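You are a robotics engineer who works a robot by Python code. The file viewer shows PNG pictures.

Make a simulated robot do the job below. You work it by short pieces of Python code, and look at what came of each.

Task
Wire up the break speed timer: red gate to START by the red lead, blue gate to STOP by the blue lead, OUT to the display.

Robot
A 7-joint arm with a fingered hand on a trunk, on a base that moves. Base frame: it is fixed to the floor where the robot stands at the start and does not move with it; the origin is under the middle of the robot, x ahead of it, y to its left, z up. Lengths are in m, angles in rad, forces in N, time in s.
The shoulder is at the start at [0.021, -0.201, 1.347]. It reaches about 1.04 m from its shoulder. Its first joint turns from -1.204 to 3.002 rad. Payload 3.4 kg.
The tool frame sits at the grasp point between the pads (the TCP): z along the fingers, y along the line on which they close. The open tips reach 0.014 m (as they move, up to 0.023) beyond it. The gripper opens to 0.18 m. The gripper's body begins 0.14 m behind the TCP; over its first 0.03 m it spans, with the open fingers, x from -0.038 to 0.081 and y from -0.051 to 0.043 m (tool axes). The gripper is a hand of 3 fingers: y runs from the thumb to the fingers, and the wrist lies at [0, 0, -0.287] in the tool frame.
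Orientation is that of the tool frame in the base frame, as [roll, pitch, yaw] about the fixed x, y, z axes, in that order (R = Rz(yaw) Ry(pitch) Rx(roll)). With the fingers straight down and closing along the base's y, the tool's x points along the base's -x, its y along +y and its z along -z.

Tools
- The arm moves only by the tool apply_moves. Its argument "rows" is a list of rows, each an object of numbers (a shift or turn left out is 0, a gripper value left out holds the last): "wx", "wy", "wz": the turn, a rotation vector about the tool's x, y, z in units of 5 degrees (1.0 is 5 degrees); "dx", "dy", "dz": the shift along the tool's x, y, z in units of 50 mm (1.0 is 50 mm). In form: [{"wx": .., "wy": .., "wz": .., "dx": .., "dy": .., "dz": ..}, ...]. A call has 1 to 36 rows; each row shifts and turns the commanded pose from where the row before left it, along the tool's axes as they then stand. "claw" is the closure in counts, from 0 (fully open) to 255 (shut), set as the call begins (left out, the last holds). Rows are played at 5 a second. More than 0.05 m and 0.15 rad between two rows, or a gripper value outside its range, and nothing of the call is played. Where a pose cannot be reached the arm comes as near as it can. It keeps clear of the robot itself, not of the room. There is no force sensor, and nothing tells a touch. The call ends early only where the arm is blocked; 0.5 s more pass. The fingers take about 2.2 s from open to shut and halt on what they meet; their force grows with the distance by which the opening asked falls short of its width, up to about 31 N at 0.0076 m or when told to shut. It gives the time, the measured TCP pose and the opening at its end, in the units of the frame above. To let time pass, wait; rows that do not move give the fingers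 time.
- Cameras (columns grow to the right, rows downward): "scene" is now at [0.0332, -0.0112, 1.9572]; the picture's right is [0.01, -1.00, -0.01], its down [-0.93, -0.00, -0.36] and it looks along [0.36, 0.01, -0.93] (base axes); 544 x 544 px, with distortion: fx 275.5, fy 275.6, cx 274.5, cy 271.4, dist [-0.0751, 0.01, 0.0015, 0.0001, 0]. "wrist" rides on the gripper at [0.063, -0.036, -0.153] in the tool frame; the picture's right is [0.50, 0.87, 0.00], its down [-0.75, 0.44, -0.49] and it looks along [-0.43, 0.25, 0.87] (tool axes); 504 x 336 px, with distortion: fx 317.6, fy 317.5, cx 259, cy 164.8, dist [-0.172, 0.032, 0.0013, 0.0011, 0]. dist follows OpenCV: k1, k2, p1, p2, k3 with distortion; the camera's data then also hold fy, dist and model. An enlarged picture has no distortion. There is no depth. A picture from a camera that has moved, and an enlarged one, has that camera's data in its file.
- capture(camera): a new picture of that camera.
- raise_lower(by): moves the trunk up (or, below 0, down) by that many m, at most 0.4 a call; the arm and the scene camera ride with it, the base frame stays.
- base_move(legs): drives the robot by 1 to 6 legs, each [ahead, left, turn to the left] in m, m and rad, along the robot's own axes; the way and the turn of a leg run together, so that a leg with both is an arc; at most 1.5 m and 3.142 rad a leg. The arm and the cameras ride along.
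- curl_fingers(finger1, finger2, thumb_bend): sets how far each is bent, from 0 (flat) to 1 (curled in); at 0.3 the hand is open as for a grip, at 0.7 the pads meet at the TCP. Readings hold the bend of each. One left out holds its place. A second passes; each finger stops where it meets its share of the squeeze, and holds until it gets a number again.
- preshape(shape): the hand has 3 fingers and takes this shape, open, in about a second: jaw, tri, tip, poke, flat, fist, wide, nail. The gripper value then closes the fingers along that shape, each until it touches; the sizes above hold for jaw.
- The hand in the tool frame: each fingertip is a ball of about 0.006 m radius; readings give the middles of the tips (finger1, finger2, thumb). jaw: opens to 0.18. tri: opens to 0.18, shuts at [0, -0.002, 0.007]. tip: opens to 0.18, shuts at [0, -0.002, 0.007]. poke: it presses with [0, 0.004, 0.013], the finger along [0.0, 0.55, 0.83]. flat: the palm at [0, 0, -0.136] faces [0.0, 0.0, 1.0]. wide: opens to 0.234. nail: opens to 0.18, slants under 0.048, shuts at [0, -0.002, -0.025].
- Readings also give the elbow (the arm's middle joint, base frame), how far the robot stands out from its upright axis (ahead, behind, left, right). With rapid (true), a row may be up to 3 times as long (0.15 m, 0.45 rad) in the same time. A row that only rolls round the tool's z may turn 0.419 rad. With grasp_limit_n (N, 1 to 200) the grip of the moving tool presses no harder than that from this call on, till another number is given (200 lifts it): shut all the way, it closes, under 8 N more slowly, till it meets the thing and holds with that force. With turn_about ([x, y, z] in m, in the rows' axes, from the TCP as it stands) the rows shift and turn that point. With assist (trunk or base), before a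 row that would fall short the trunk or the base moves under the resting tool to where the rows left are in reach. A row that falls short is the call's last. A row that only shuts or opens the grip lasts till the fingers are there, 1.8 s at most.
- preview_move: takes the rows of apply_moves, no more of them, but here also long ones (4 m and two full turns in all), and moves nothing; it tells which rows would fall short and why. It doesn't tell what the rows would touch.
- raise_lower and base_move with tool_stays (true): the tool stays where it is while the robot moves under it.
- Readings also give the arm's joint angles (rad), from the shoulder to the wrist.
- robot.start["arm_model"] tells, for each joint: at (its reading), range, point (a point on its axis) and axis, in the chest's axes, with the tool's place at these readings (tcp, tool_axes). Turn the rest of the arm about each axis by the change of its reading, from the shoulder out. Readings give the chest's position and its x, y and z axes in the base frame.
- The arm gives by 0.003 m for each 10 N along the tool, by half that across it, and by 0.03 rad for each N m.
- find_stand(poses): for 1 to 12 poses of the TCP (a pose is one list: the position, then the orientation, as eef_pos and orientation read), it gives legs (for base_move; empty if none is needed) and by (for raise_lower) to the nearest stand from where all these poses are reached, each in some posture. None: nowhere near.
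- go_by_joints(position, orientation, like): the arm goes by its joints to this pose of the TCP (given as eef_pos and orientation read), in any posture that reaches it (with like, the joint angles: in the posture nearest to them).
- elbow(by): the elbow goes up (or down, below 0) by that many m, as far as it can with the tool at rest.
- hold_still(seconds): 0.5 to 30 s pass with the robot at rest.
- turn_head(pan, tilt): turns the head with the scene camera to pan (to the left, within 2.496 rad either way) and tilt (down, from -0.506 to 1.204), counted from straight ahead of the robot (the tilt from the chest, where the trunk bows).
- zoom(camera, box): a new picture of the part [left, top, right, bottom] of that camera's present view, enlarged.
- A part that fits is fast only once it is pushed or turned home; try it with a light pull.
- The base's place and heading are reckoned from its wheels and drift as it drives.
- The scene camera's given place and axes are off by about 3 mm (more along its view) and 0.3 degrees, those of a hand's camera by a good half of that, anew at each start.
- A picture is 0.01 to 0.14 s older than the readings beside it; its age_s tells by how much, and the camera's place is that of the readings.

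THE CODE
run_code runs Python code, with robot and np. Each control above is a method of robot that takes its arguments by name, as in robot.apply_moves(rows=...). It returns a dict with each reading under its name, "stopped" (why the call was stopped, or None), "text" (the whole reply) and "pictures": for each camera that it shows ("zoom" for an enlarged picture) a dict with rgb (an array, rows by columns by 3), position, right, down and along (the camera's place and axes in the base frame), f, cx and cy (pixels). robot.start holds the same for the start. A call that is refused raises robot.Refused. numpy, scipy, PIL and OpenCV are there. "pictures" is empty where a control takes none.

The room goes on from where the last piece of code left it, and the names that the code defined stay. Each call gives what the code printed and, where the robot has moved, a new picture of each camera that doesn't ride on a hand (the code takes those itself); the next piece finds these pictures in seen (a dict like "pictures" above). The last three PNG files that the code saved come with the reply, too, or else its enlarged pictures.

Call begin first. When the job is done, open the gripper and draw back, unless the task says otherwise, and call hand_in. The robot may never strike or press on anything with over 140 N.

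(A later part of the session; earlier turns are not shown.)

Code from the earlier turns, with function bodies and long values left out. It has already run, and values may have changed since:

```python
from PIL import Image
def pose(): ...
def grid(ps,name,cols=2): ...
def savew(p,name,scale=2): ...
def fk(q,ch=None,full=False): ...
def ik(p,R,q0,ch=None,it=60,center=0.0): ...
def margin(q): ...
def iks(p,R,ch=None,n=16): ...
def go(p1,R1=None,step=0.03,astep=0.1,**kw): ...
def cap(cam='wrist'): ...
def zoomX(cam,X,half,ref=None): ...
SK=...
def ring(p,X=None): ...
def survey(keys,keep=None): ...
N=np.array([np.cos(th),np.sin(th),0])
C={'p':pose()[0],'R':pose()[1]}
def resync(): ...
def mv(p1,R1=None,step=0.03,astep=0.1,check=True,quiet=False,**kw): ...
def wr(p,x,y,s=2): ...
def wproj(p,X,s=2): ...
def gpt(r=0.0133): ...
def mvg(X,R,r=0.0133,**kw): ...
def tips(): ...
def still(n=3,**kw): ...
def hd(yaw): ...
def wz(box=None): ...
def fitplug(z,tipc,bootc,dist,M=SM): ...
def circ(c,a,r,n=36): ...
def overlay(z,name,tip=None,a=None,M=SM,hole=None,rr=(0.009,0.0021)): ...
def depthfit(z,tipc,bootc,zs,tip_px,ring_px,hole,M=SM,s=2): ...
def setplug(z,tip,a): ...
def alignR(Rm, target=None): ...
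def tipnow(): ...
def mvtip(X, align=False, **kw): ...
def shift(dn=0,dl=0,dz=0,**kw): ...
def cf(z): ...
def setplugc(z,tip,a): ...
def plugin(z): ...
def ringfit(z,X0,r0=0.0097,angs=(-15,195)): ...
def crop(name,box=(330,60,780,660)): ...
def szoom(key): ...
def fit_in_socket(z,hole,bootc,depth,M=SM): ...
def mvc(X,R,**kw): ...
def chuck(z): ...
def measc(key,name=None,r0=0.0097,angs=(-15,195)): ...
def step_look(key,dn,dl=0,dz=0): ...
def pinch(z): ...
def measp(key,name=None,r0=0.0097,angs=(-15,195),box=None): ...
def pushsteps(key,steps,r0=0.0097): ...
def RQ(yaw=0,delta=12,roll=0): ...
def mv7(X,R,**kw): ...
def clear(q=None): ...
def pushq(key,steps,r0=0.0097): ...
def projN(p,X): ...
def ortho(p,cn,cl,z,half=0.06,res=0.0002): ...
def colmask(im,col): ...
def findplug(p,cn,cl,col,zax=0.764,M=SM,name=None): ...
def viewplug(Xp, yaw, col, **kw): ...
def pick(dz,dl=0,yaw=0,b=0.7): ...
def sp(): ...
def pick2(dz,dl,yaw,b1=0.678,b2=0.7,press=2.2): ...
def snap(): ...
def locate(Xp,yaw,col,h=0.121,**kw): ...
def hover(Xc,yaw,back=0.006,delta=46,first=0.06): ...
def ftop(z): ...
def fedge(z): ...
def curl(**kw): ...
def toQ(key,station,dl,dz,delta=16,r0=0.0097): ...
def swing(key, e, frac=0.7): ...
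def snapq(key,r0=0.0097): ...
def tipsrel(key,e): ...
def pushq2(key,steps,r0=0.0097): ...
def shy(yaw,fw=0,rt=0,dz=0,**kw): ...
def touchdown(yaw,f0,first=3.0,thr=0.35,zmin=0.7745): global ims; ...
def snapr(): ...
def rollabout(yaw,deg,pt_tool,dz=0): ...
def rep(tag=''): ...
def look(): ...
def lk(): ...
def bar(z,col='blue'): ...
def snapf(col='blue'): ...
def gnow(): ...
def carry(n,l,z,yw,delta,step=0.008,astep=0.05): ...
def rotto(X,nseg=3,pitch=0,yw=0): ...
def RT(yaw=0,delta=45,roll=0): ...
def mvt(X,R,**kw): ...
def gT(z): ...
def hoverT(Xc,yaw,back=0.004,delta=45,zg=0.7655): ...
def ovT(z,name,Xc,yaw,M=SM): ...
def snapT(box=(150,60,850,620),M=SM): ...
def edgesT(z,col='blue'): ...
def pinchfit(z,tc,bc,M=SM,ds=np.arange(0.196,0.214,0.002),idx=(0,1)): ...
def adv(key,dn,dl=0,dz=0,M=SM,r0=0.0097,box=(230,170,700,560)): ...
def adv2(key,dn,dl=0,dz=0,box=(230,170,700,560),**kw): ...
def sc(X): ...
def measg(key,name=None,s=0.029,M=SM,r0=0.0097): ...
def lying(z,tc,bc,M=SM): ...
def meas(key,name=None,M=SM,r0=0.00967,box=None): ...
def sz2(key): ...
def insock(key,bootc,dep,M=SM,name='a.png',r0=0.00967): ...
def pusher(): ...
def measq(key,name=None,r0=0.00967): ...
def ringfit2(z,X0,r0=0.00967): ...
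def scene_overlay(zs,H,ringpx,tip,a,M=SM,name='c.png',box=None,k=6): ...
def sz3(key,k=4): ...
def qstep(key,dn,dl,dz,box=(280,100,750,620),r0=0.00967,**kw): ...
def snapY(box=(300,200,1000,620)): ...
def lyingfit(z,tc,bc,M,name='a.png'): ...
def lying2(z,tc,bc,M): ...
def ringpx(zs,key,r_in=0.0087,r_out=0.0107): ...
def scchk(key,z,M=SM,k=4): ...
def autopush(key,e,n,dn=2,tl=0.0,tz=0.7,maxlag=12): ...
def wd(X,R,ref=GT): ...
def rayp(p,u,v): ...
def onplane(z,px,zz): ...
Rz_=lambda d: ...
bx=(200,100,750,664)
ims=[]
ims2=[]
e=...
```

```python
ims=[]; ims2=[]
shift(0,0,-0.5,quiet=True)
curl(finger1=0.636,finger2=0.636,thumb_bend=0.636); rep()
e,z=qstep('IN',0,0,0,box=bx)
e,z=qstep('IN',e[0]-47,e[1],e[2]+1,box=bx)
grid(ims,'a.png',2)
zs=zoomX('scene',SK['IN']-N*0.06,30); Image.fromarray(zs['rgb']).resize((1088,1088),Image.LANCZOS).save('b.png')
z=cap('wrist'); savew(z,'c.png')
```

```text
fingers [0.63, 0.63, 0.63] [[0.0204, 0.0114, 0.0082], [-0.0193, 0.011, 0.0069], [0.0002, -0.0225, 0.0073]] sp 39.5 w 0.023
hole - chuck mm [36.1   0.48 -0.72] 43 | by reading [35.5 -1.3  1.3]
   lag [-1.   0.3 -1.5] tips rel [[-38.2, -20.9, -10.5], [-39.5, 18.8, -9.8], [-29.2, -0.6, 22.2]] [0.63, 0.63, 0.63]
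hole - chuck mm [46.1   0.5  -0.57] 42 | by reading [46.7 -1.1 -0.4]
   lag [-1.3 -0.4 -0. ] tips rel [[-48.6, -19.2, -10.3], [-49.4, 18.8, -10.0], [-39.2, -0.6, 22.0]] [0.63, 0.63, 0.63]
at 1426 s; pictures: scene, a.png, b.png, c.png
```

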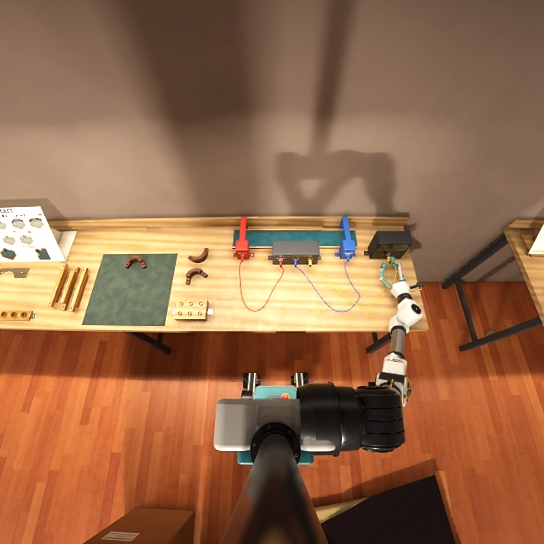

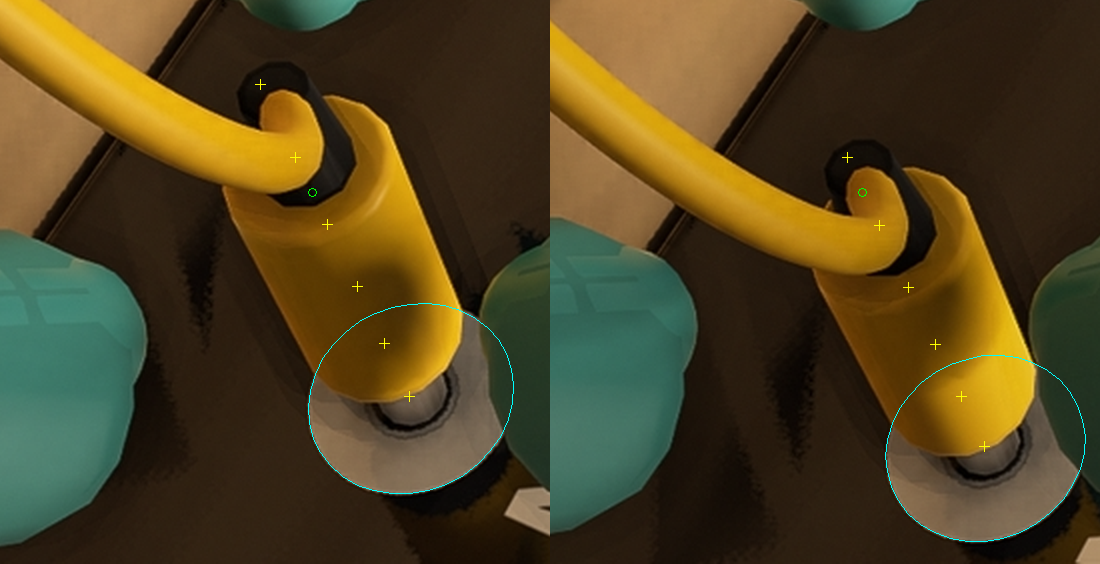

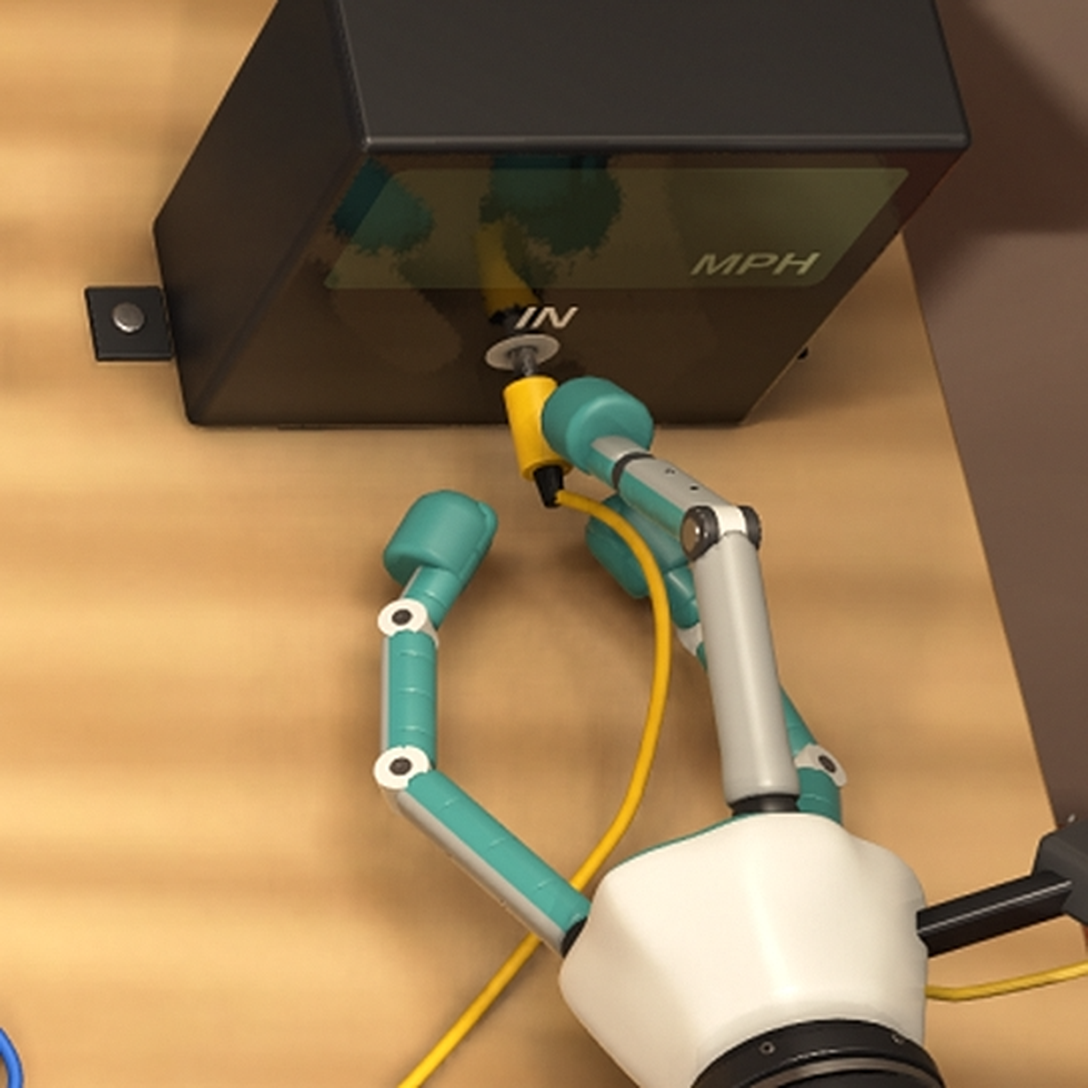

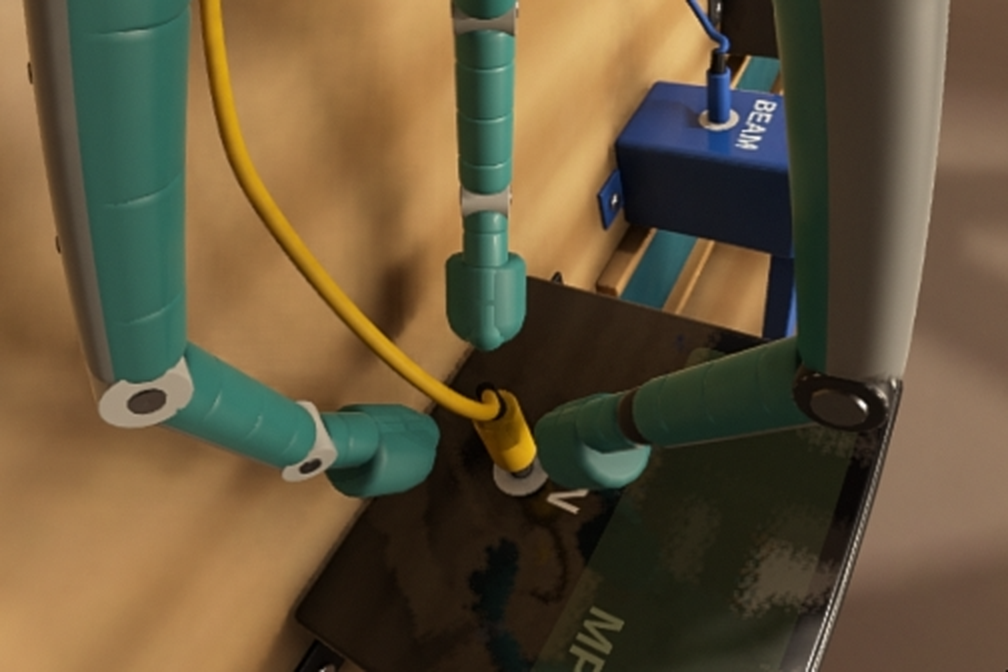

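```python
ims=[]; ims2=[]; bx2=(50,60,700,664)
curl(finger1=0.60); rep()
e,z=qstep('IN',1,-1,12,box=bx2)
e,z=qstep('IN',0,0,14,box=bx2)
shift(-18,1,16,step=0.006)
grid(ims,'a.png',2); z=cap('wrist'); savew(z,'c.png'); grid(ims2+[sz3('IN')],'b.png',3)
```

```text
fingers [0.6, 0.63, 0.63] [[0.0254, 0.0148, 0.0075], [-0.0193, 0.011, 0.0069], [0.0002, -0.0225, 0.0073]] sp 45.0 w 0.0294
hole - chuck mm [ 45.94   1.05 -12.33] 60 | by reading [ 45.6  -1.6 -10.8]
   lag [-1.2  1.1 -1.6] tips rel [[-49.7, -26.5, -1.9], [-49.3, 18.2, 1.8], [-39.1, -1.2, 33.8]] [0.6, 0.63, 0.63]
hole - chuck mm [ 45.52   1.37 -24.75] 62 | by reading [ 44.9  -1.  -23.8]
   lag [-0.5  0.4 -2.6] tips rel [[-49.3, -26.8, 10.5], [-48.9, 17.9, 14.2], [-38.7, -1.5, 46.2]] [0.6, 0.63, 0.63]
at [ 0.6417 -0.5546  0.847 ] err mm [-1.5 -1.1 -2.8] ang [-0.23  0.09  0.08] q [-0.01  0.54  0.14  1.1  -0.93  0.35 -1.76] w 0.0294
at 1431 s; pictures: scene, a.png, c.png, b.png
```

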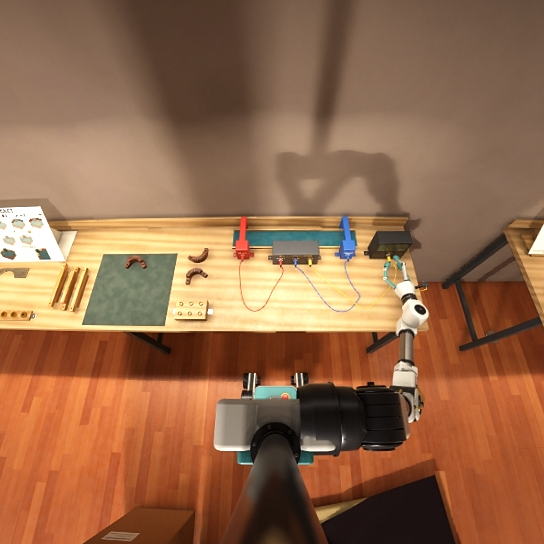

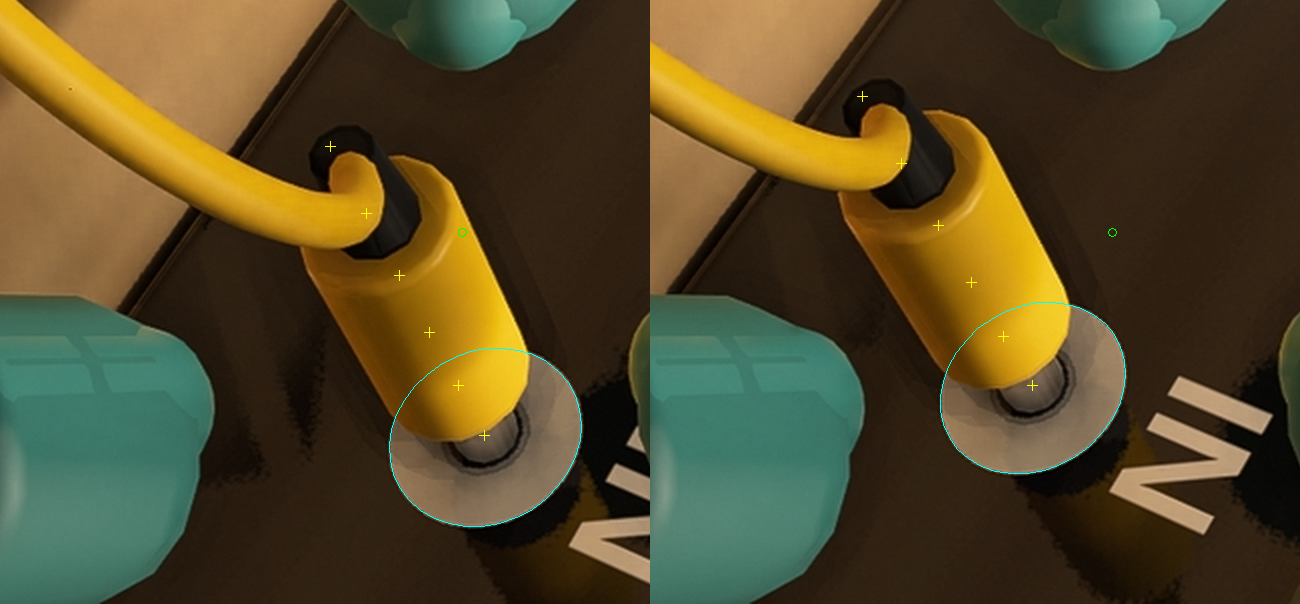

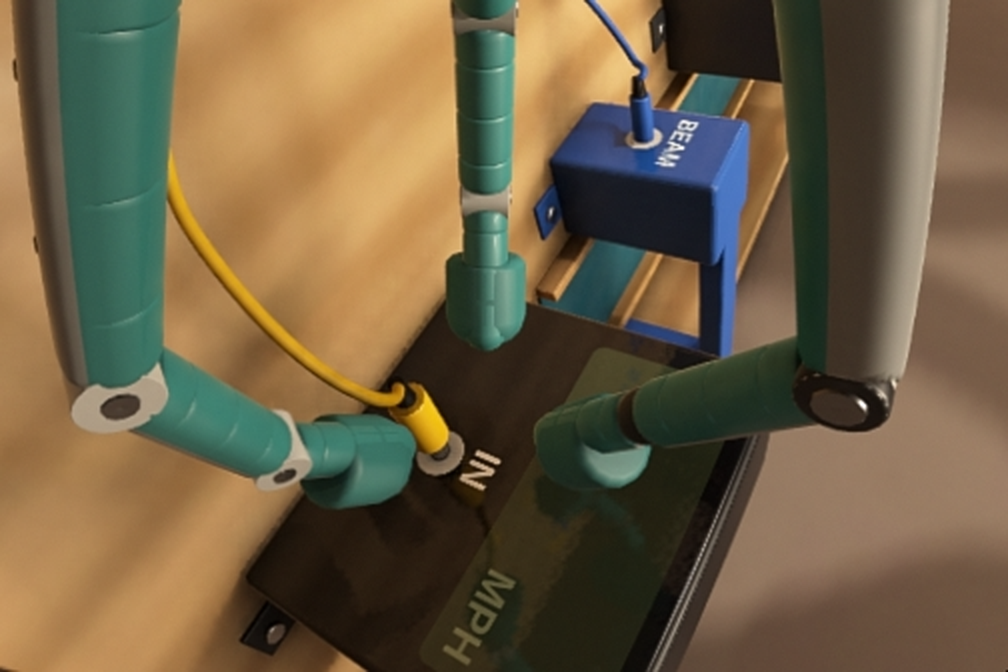

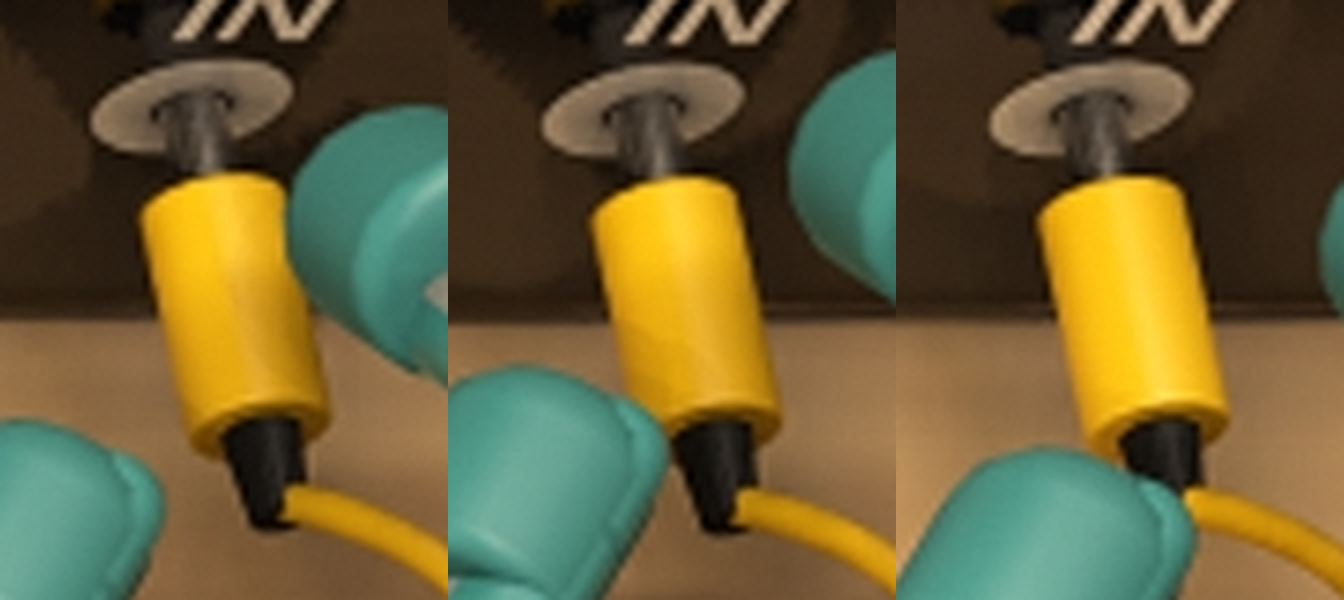

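```python
still(1,grasp_limit_n=200)
curl(finger1=0.642,finger2=0.642,thumb_bend=0.642); rep()
pusher()
ims=[]; ims2=[]
e,z=qstep('IN',0,0,0,box=bx2)
grid(ims,'a.png',1)
zs=zoomX('scene',SK['IN']-N*0.06,30); Image.fromarray(zs['rgb']).resize((1088,1088),Image.LANCZOS).save('b.png')
```

```text
fingers [0.64, 0.64, 0.64] [[0.0169, 0.0096, 0.0065], [-0.0175, 0.0101, 0.0069], [-0.0004, -0.0192, 0.0071]] sp 33.6 w 0.0195
.70 fingers [0.7, 0.7, 0.7] [[0.0064, 0.0031, 0.0086], [-0.0064, 0.0037, 0.0088], [-0.0004, -0.0065, 0.007]] sp 11.9 w 0.0
.74 fingers [0.71, 0.71, 0.71] [[0.0049, 0.003, 0.005], [-0.0053, 0.003, 0.0054], [-0.0002, -0.0039, 0.0066]] sp 8.7 w 0.0
.80 fingers [0.7, 0.7, 0.73] [[0.0055, 0.0072, 0.0052], [-0.0047, 0.0076, 0.0049], [0.0004, -0.0001, 0.0033]] sp 9.1 w 0.0
 fingers [0.7, 0.7, 0.73] [[0.0055, 0.0072, 0.0052], [-0.0047, 0.0076, 0.0049], [0.0004, -0.0001, 0.0033]] sp 9.1 w 0.0
hole - chuck mm [ 64.59  -0.17 -42.58] 40 | by reading [ 63.1  -0.7 -40.3]
   lag [-0.7 -0.8 -2.1] tips rel [[-68.4, -5.4, 36.2], [-68.8, 4.8, 35.9], [-68.1, -0.2, 43.8]] [0.7, 0.7, 0.73]
at 1436 s; pictures: scene, a.png, b.png
```

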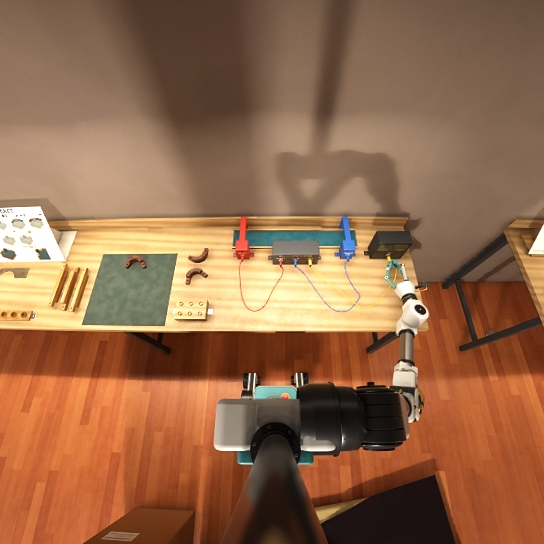

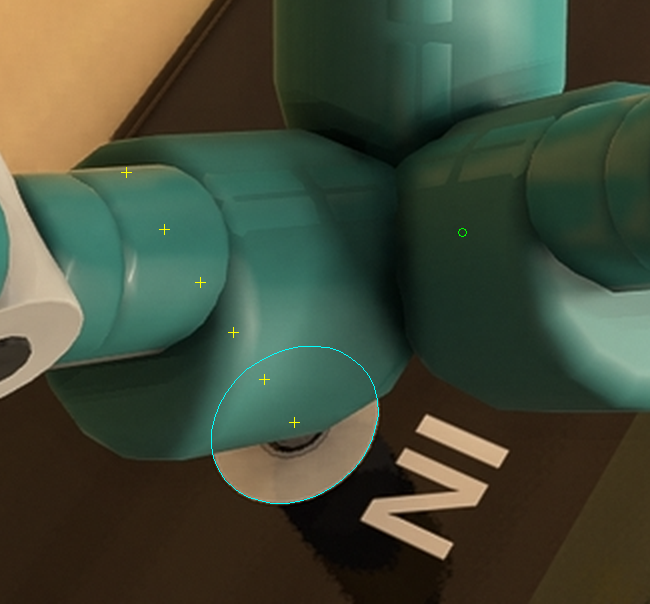

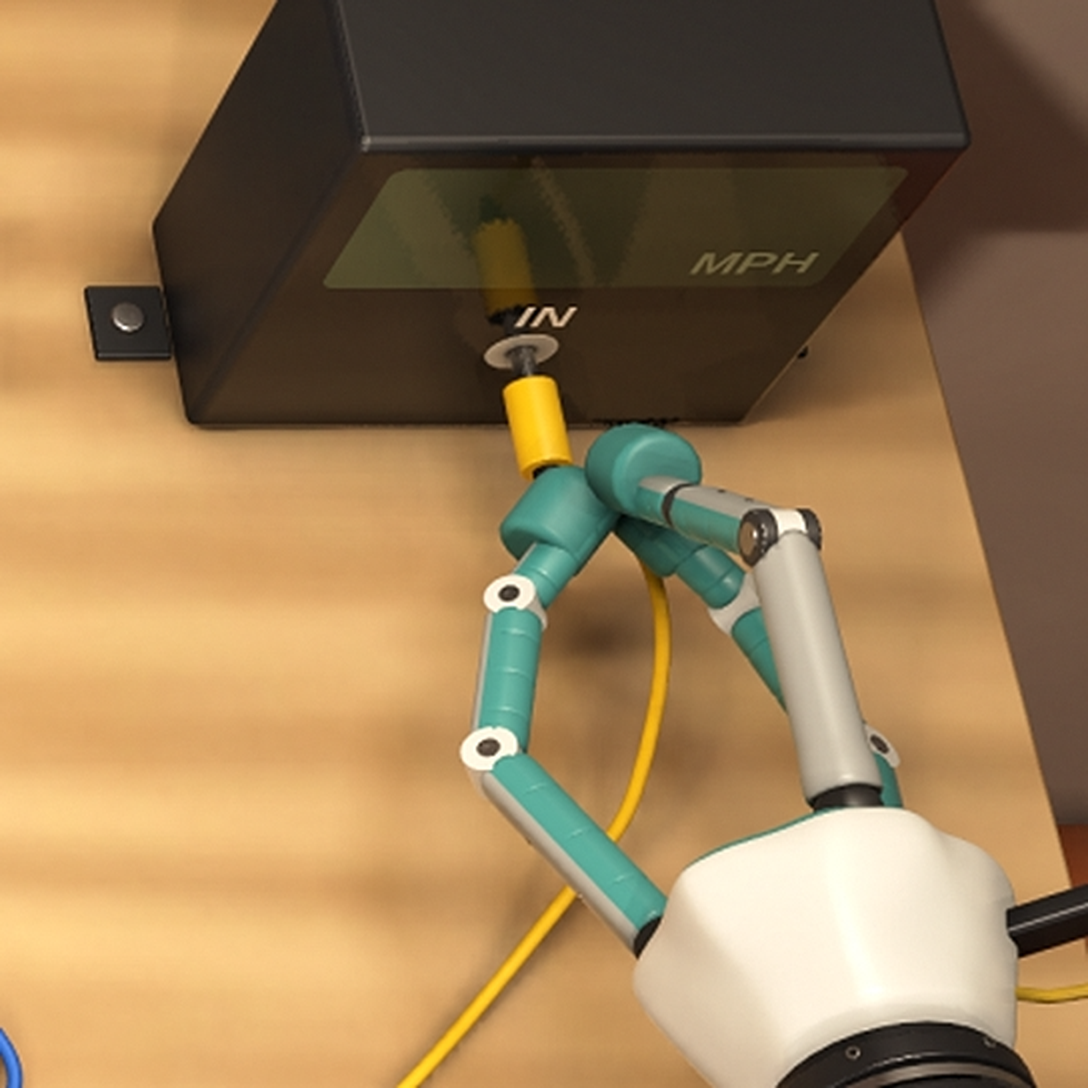

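```python
ims=[]; ims2=[]; bx=(200,100,800,664)
e,z=qstep('IN',e[0]-60,e[1],e[2]+22,box=bx,step=0.006)
e,z=qstep('IN',e[0]-60,e[1],e[2]+10,box=bx)
e,z=qstep('IN',e[0]-60,e[1],e[2]+2,box=bx)
grid(ims,'a.png',3); grid(ims2,'b.png',3); print(clear())
zs=zoomX('scene',SK['IN']-N*0.06,30); Image.fromarray(zs['rgb']).resize((1088,1088),Image.LANCZOS).save('c.png')
```

```text
hole - chuck mm [ 58.69  -0.35 -22.36] 56 | by reading [ 58.5  -1.2 -22.6]
   lag [-0.7 -0.2  0.7] tips rel [[-62.5, -5.2, 16.0], [-62.9, 5.0, 15.7], [-62.2, -0.1, 23.5]] [0.7, 0.7, 0.73]
hole - chuck mm [59.53  0.24 -9.88] 50 | by reading [58.8 -0.2 -8.7]
   lag [ 0.3 -0.8 -0.8] tips rel [[-63.3, -5.8, 3.5], [-63.8, 4.4, 3.2], [-63.0, -0.6, 11.1]] [0.7, 0.7, 0.73]
hole - chuck mm [60.32 -0.14 -1.13] 32 | by reading [59.4 -2.5 -0.9]
   lag [ 0.2  1.2 -0.7] tips rel [[-64.1, -5.4, -5.2], [-64.6, 4.8, -5.5], [-63.8, -0.3, 2.3]] [0.7, 0.7, 0.73]
{'block': array([ 0.351, -0.526,  0.837]), 'ax6': array([ 0.27, -0.35,  0.9 ]), 'wrist': array([ 0.369, -0.549,  0.896]), 'fore': array([ 0.152, -0.429,  0.935]), 'elbow': array([ 0.076, -0.376,  1.007])}
at 1440 s; pictures: scene, a.png, b.png, c.png
```

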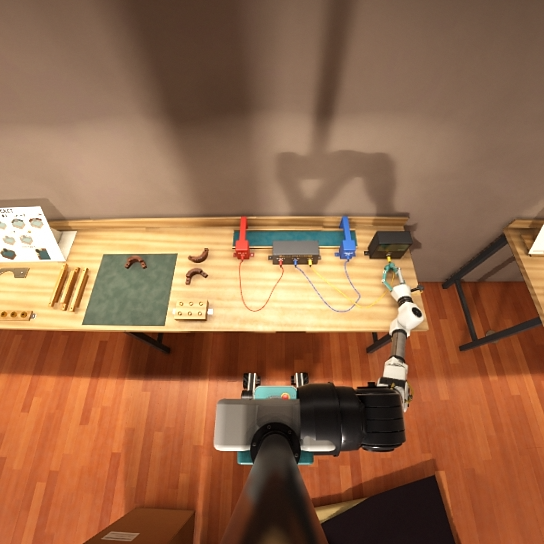

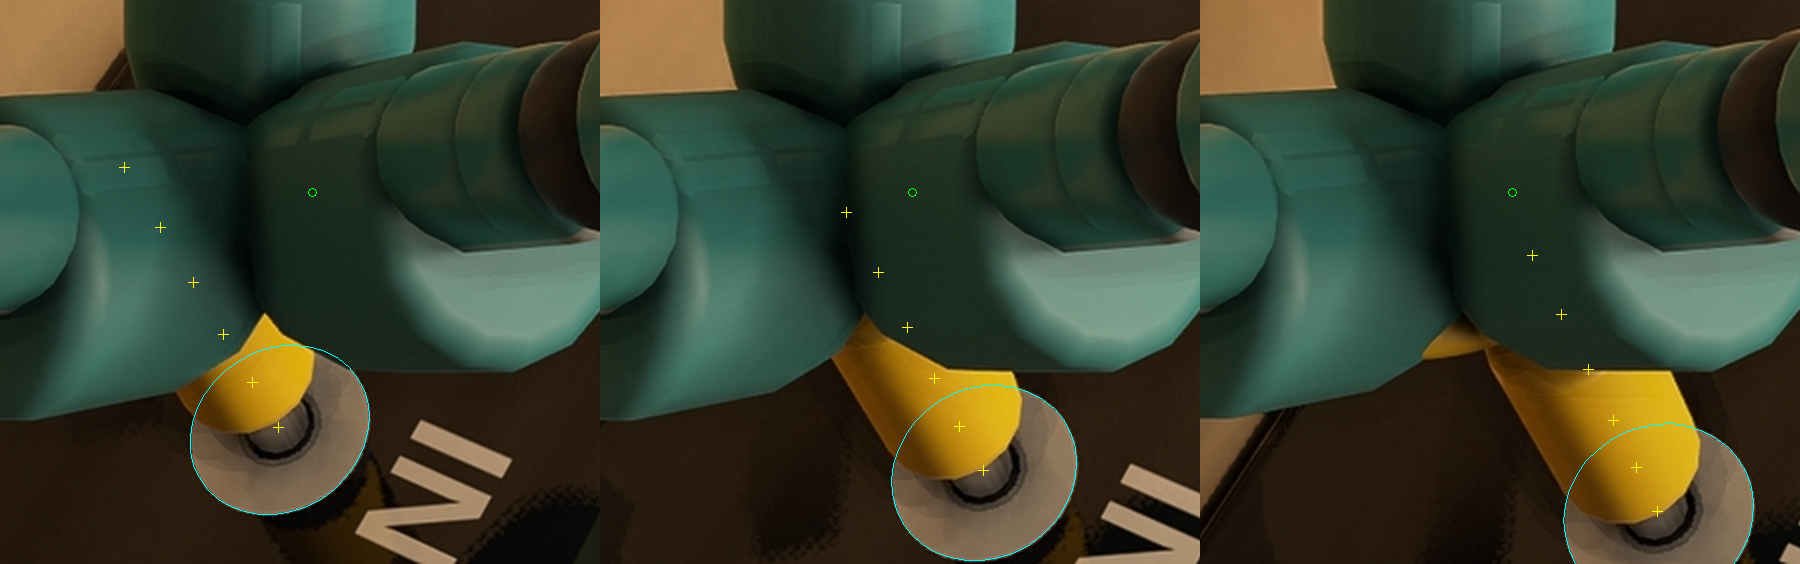

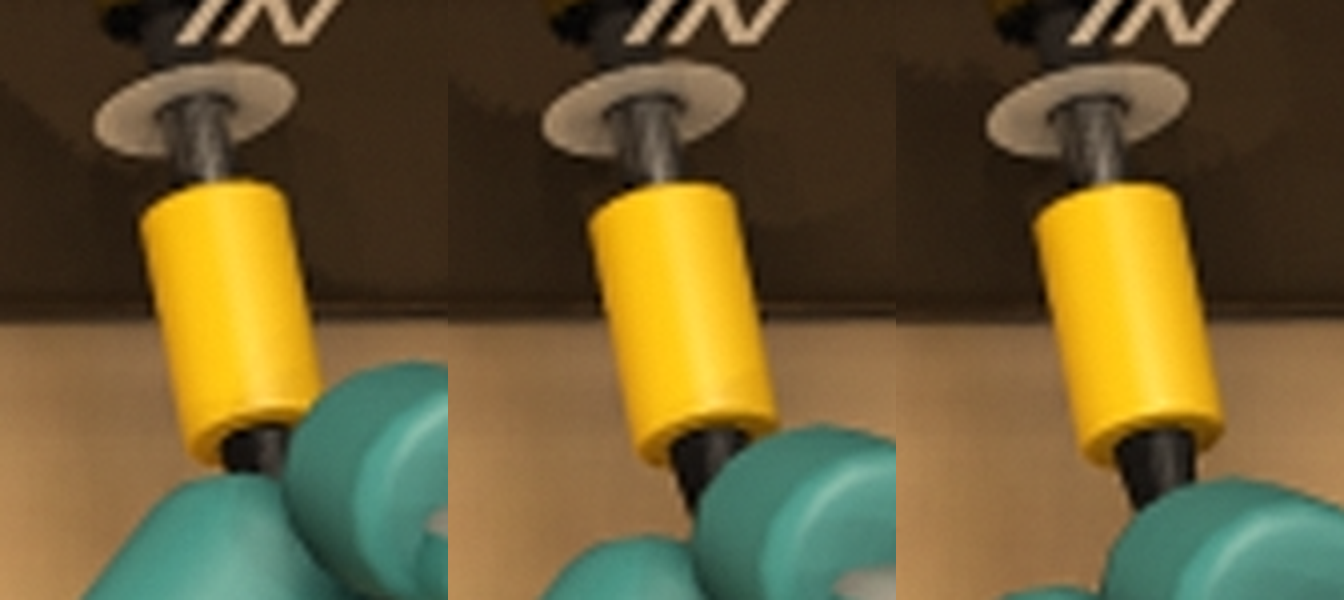

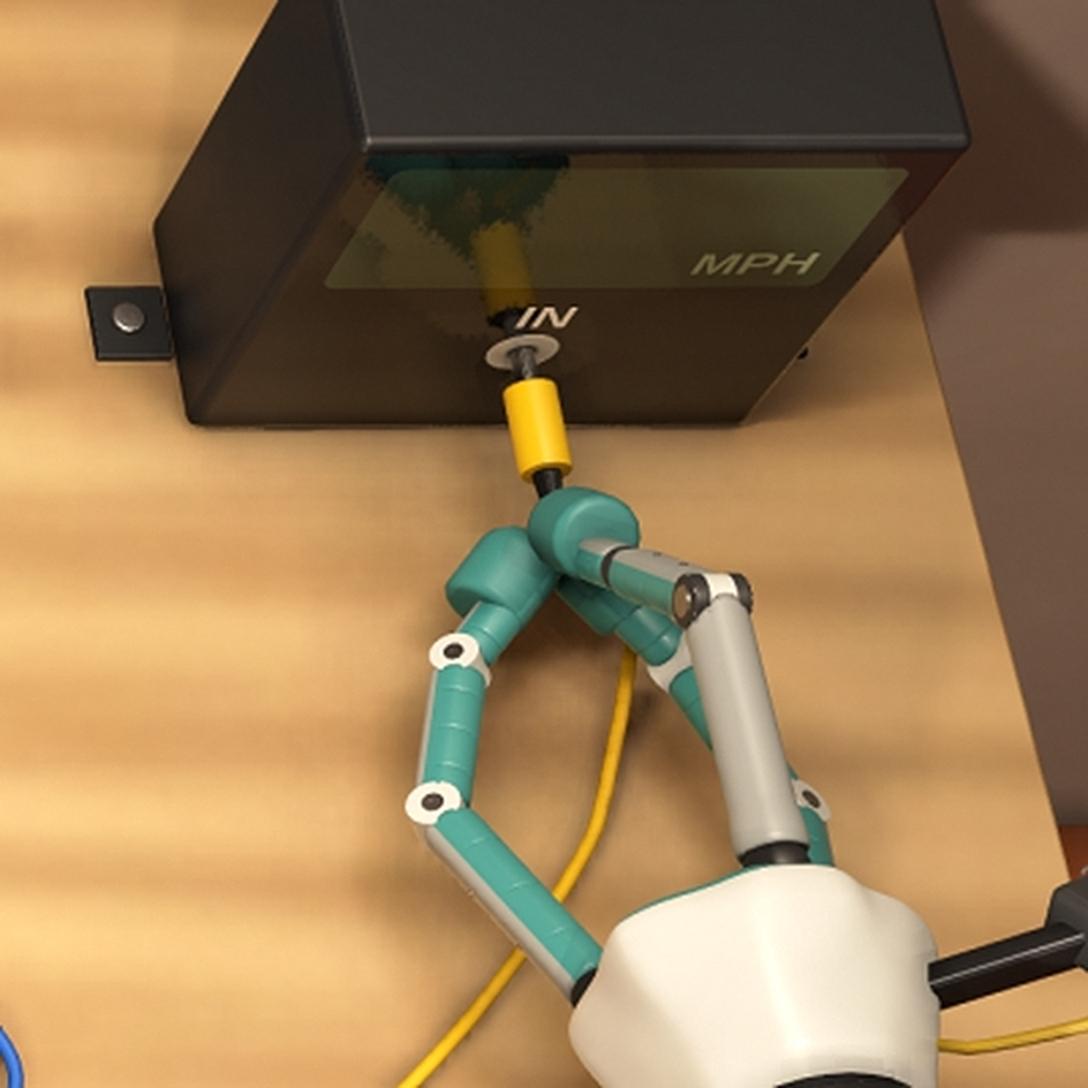

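```python
def autopush2(key,e,n,dn=2,tl=0.0,tz=2.2,maxlag=9,ff=0.4):
    for i in range(n):
        t=tipsrel(key,e)[2]
        e,z=qstep(key,dn,np.clip(0.6*(tl-t[1]),-.5,.5),np.clip(0.8*(tz-t[2])+ff,-.6,2.0),box=bx)
        if (pose()[0]-C['p'])@N*1000<-maxlag: print('lag limit'); break
        if tipsrel(key,e)[2][2]<-0.5: print('thumb low'); break
    return e,z
ims=[]; ims2=[]
e,z=qstep('IN',5,0.2,0,box=bx)
e,z=autopush2('IN',e,4,ff=0.1)
grid(ims[2:],'a.png',3); grid(ims2[1:],'b.png',4)
```

```text
hole - chuck mm [57.38  0.29 -1.98] 38 | by reading [56.9 -1.5 -2.4]
   lag [-2.3  0.1  0.8] tips rel [[-61.2, -5.8, -4.4], [-61.6, 4.4, -4.7], [-60.9, -0.7, 3.2]] [0.7, 0.7, 0.73]
hole - chuck mm [53.96 -1.   -1.21] 40 | by reading [54.2 -2.2 -0.2]
   lag [-1.6  0.3 -0.8] tips rel [[-57.8, -4.5, -5.1], [-58.2, 5.7, -5.5], [-56.3, 1.3, 1.1]] [0.7, 0.7, 0.73]
hole - chuck mm [53.27 -0.36 -1.8 ] 43 | by reading [52.2 -0.8 -2.3]
   lag [-1.6 -0.6  0.3] tips rel [[-57.1, -5.2, -4.5], [-57.5, 5.0, -4.9], [-55.6, 0.7, 1.7]] [0.7, 0.7, 0.74]
hole - chuck mm [52.45  0.05 -2.2 ] 48 | by reading [51.7 -0.8 -2.7]
   lag [-3.1 -0.2  0.2] tips rel [[-56.8, -5.2, -4.7], [-57.1, 5.5, -4.4], [-56.9, 0.1, 1.3]] [0.7, 0.7, 0.74]
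hole - chuck mm [52.85  0.71 -3.34] 50 | by reading [50.7 -1.8 -1.7]
   lag [-4.1  0.9 -1.6] tips rel [[-57.2, -5.8, -3.6], [-57.5, 4.9, -3.2], [-57.3, -0.5, 2.4]] [0.7, 0.7, 0.75]
at 1443 s; pictures: scene, a.png, b.png
```

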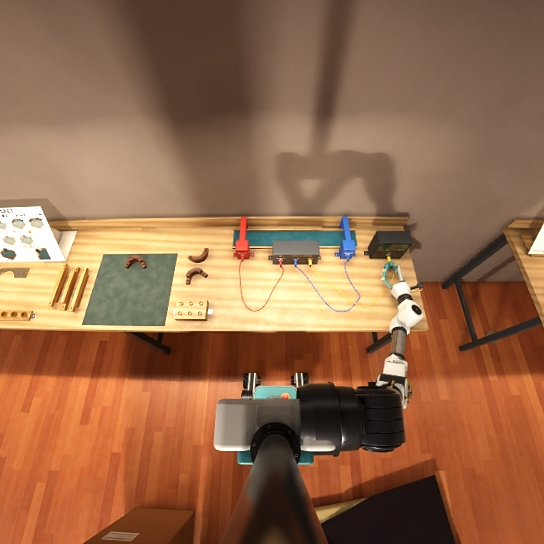

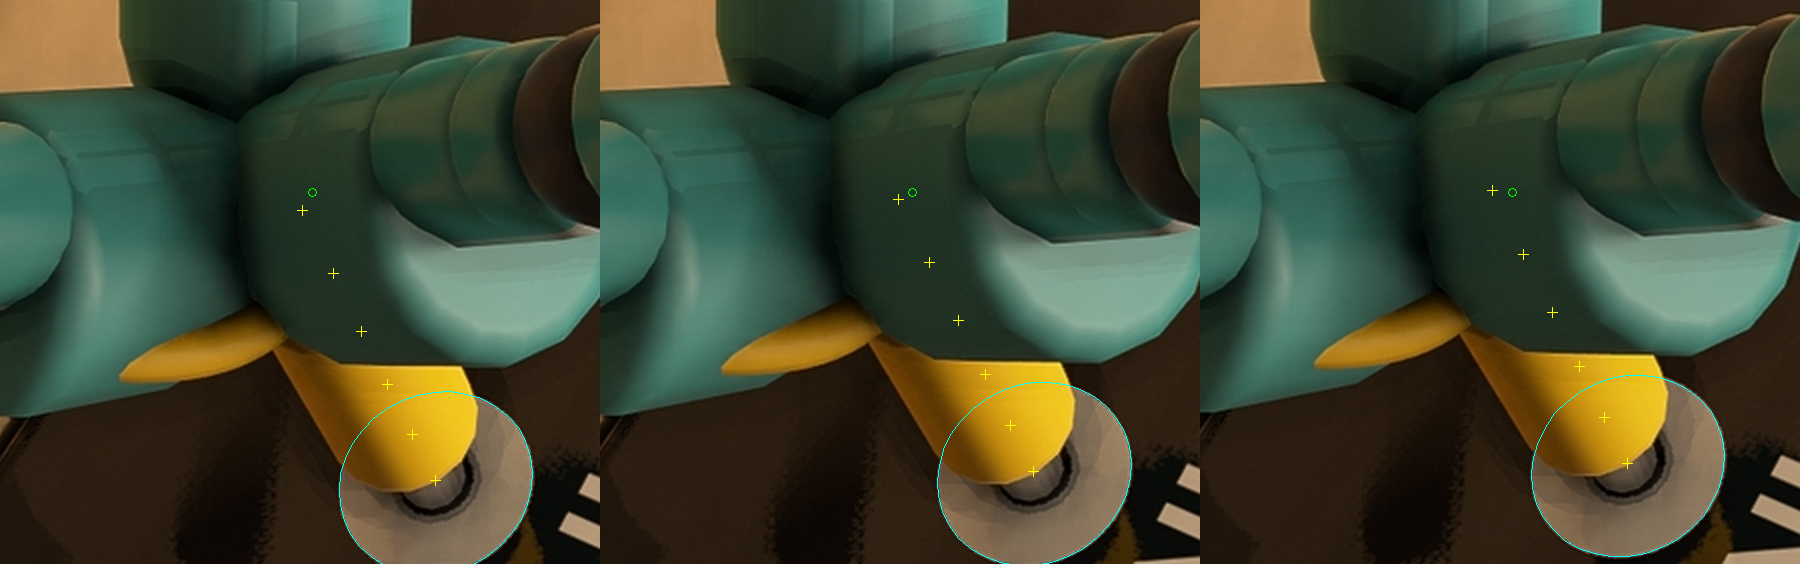

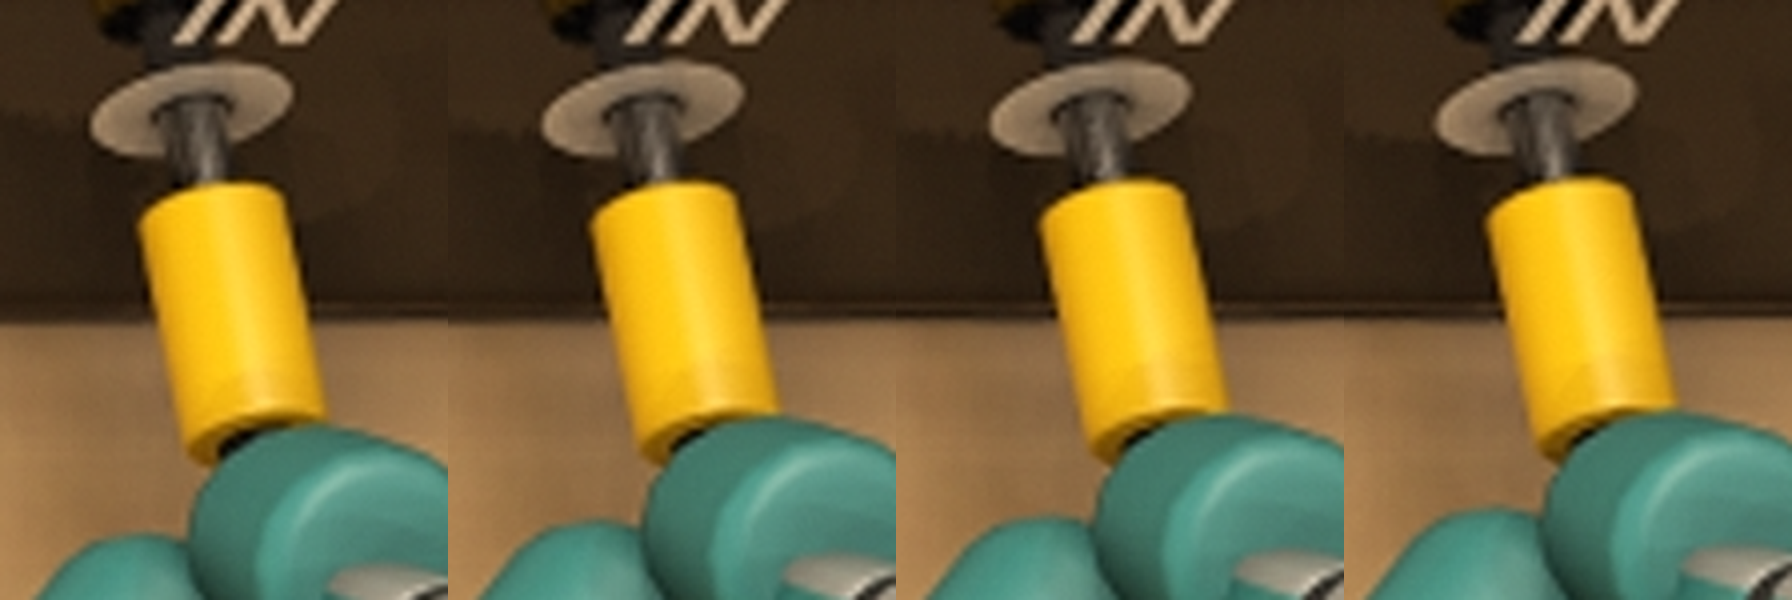

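```python
ims=[]; ims2=[]
e,z=autopush2('IN',e,4,ff=0.8,tz=2.2,maxlag=9)
grid(ims[-3:],'a.png',3); grid(ims2,'b.png',4)
```

```text
hole - chuck mm [50.68  0.28 -3.49] 60 | by reading [51.  -0.2 -2. ]
   lag [-6.4 -1.  -2. ] tips rel [[-54.8, -5.2, -4.9], [-55.0, 3.9, -4.8], [-56.2, 0.2, 2.1]] [0.69, 0.69, 0.76]
hole - chuck mm [47.69  0.76 -4.4 ] 61 | by reading [48.  -0.7 -3.9]
   lag [-5.4 -0.4 -0.9] tips rel [[-52.5, -5.4, -5.8], [-52.7, 4.3, -5.7], [-55.0, -0.9, 0.7]] [0.69, 0.69, 0.77]
hole - chuck mm [46.17 -0.05 -4.85] 63 | by reading [45.4 -2.  -4.5]
   lag [-4.9  0.4 -2.3] tips rel [[-51.0, -4.6, -5.3], [-51.2, 5.1, -5.2], [-53.5, -0.1, 1.2]] [0.69, 0.69, 0.77]
hole - chuck mm [45.   -0.5  -5.83] 62 | by reading [45.6 -2.7 -5.4]
   lag [-7.   1.1 -3. ] tips rel [[-49.8, -4.1, -4.4], [-50.0, 5.6, -4.3], [-52.3, 0.4, 2.1]] [0.69, 0.69, 0.77]
at 1446 s; pictures: scene, a.png, b.png
```

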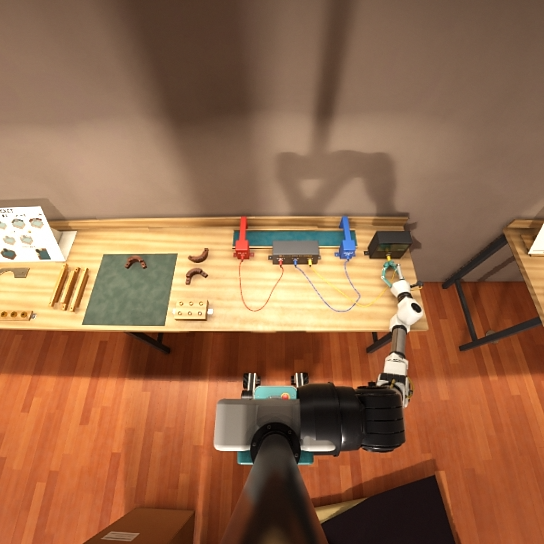

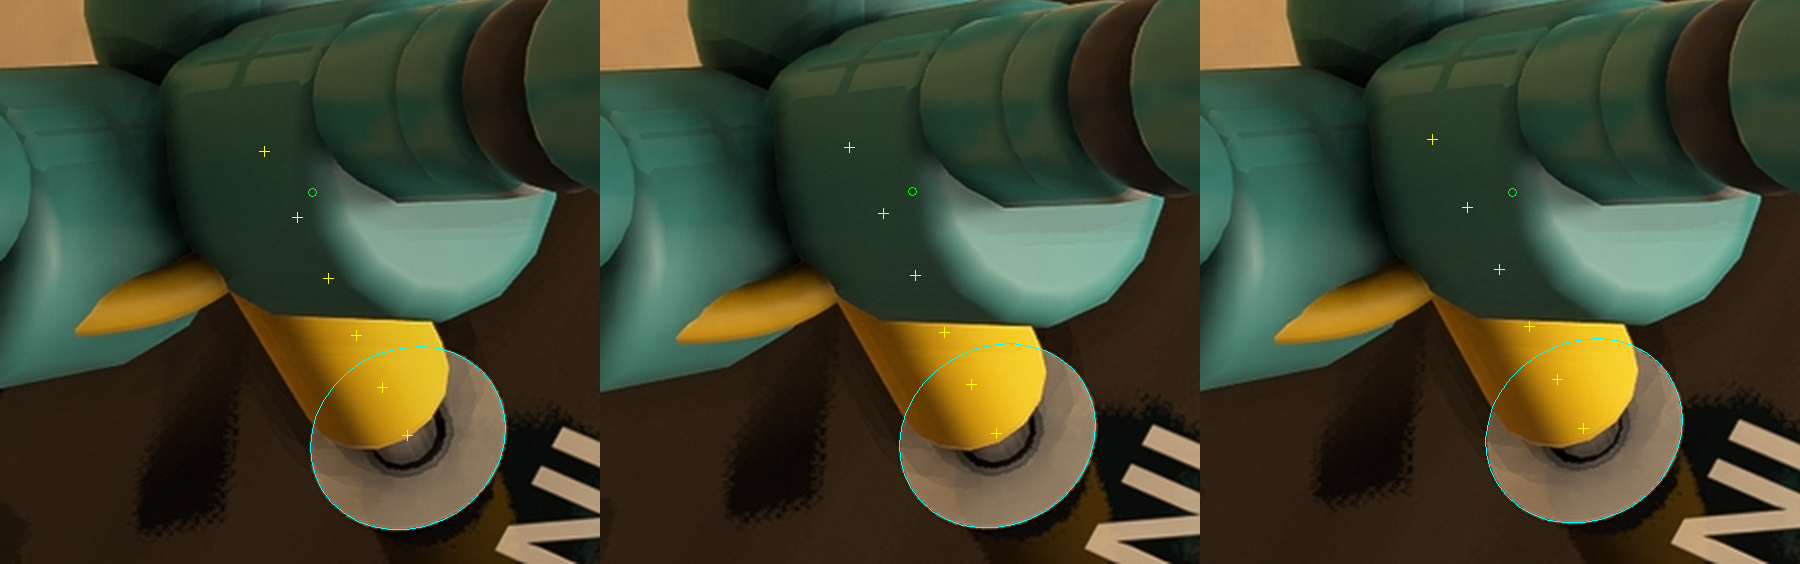

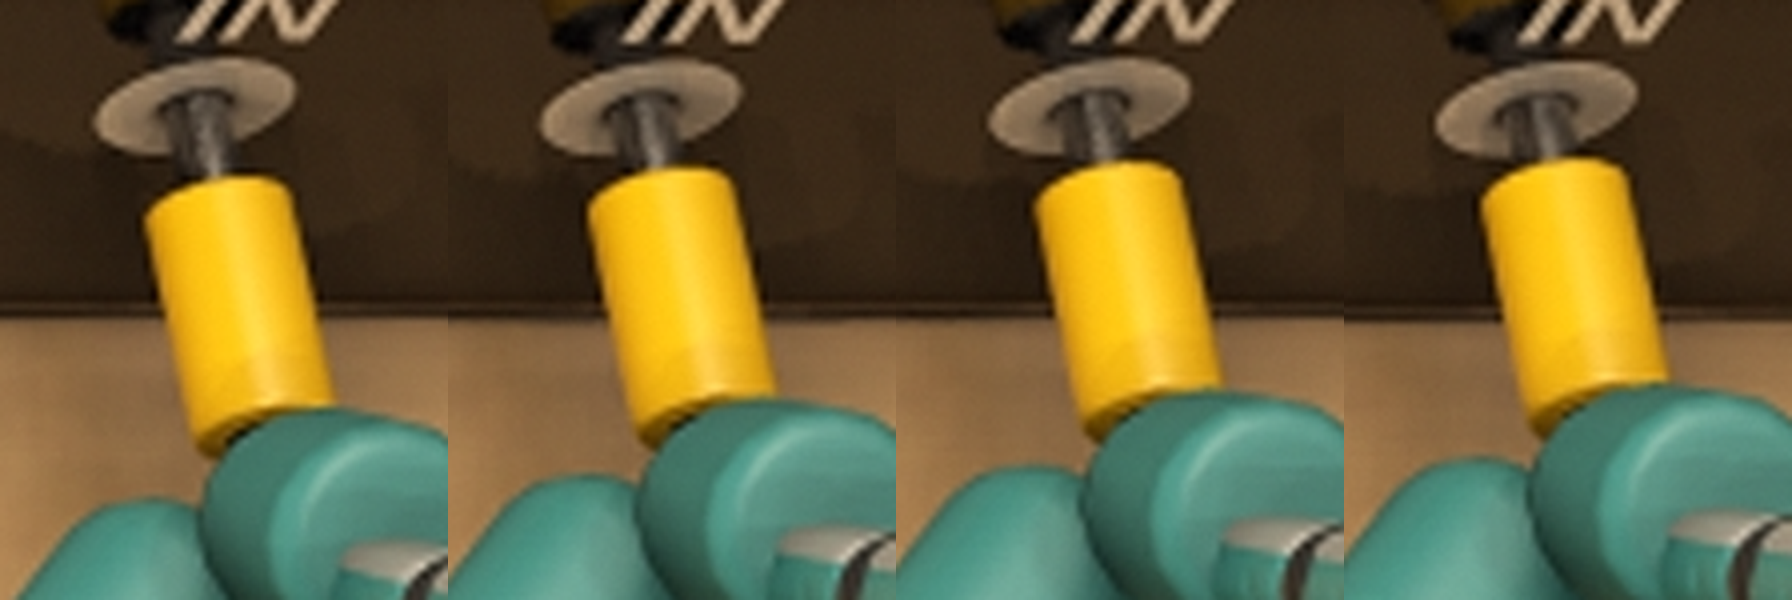

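```python
ims=[]; ims2=[]
e,z=autopush2('IN',e,4,dn=2,ff=0.5,tz=2.0,maxlag=10)
grid(ims[-3:],'a.png',3); grid(ims2,'b.png',4)
```

```text
hole - chuck mm [41.75  0.21 -6.18] 58 | by reading [41.5 -0.6 -4.5]
   lag [-4.9 -0.8 -4.4] tips rel [[-46.6, -4.9, -4.0], [-46.8, 4.8, -3.9], [-49.1, -0.4, 2.5]] [0.69, 0.69, 0.77]
hole - chuck mm [41.79  0.33 -6.71] 52 | by reading [40.9 -2.1 -5.9]
   lag [-6.3  0.4 -3.1] tips rel [[-46.7, -5.0, -3.5], [-46.8, 4.7, -3.4], [-49.1, -0.5, 3.0]] [0.69, 0.69, 0.77]
hole - chuck mm [39.45  0.01 -6.15] 51 | by reading [39.1 -1.4 -5.8]
   lag [-6.5 -0.6 -2.9] tips rel [[-44.3, -4.7, -4.0], [-44.5, 5.0, -3.9], [-46.8, -0.1, 2.5]] [0.69, 0.69, 0.77]
hole - chuck mm [37.66  0.11 -6.27] 47 | by reading [37.1 -1.4 -4.7]
   lag [-6.5 -0.7 -4.1] tips rel [[-42.5, -4.8, -3.9], [-42.7, 4.9, -3.8], [-45.0, -0.2, 2.6]] [0.69, 0.69, 0.77]
at 1449 s; pictures: scene, a.png, b.png
```

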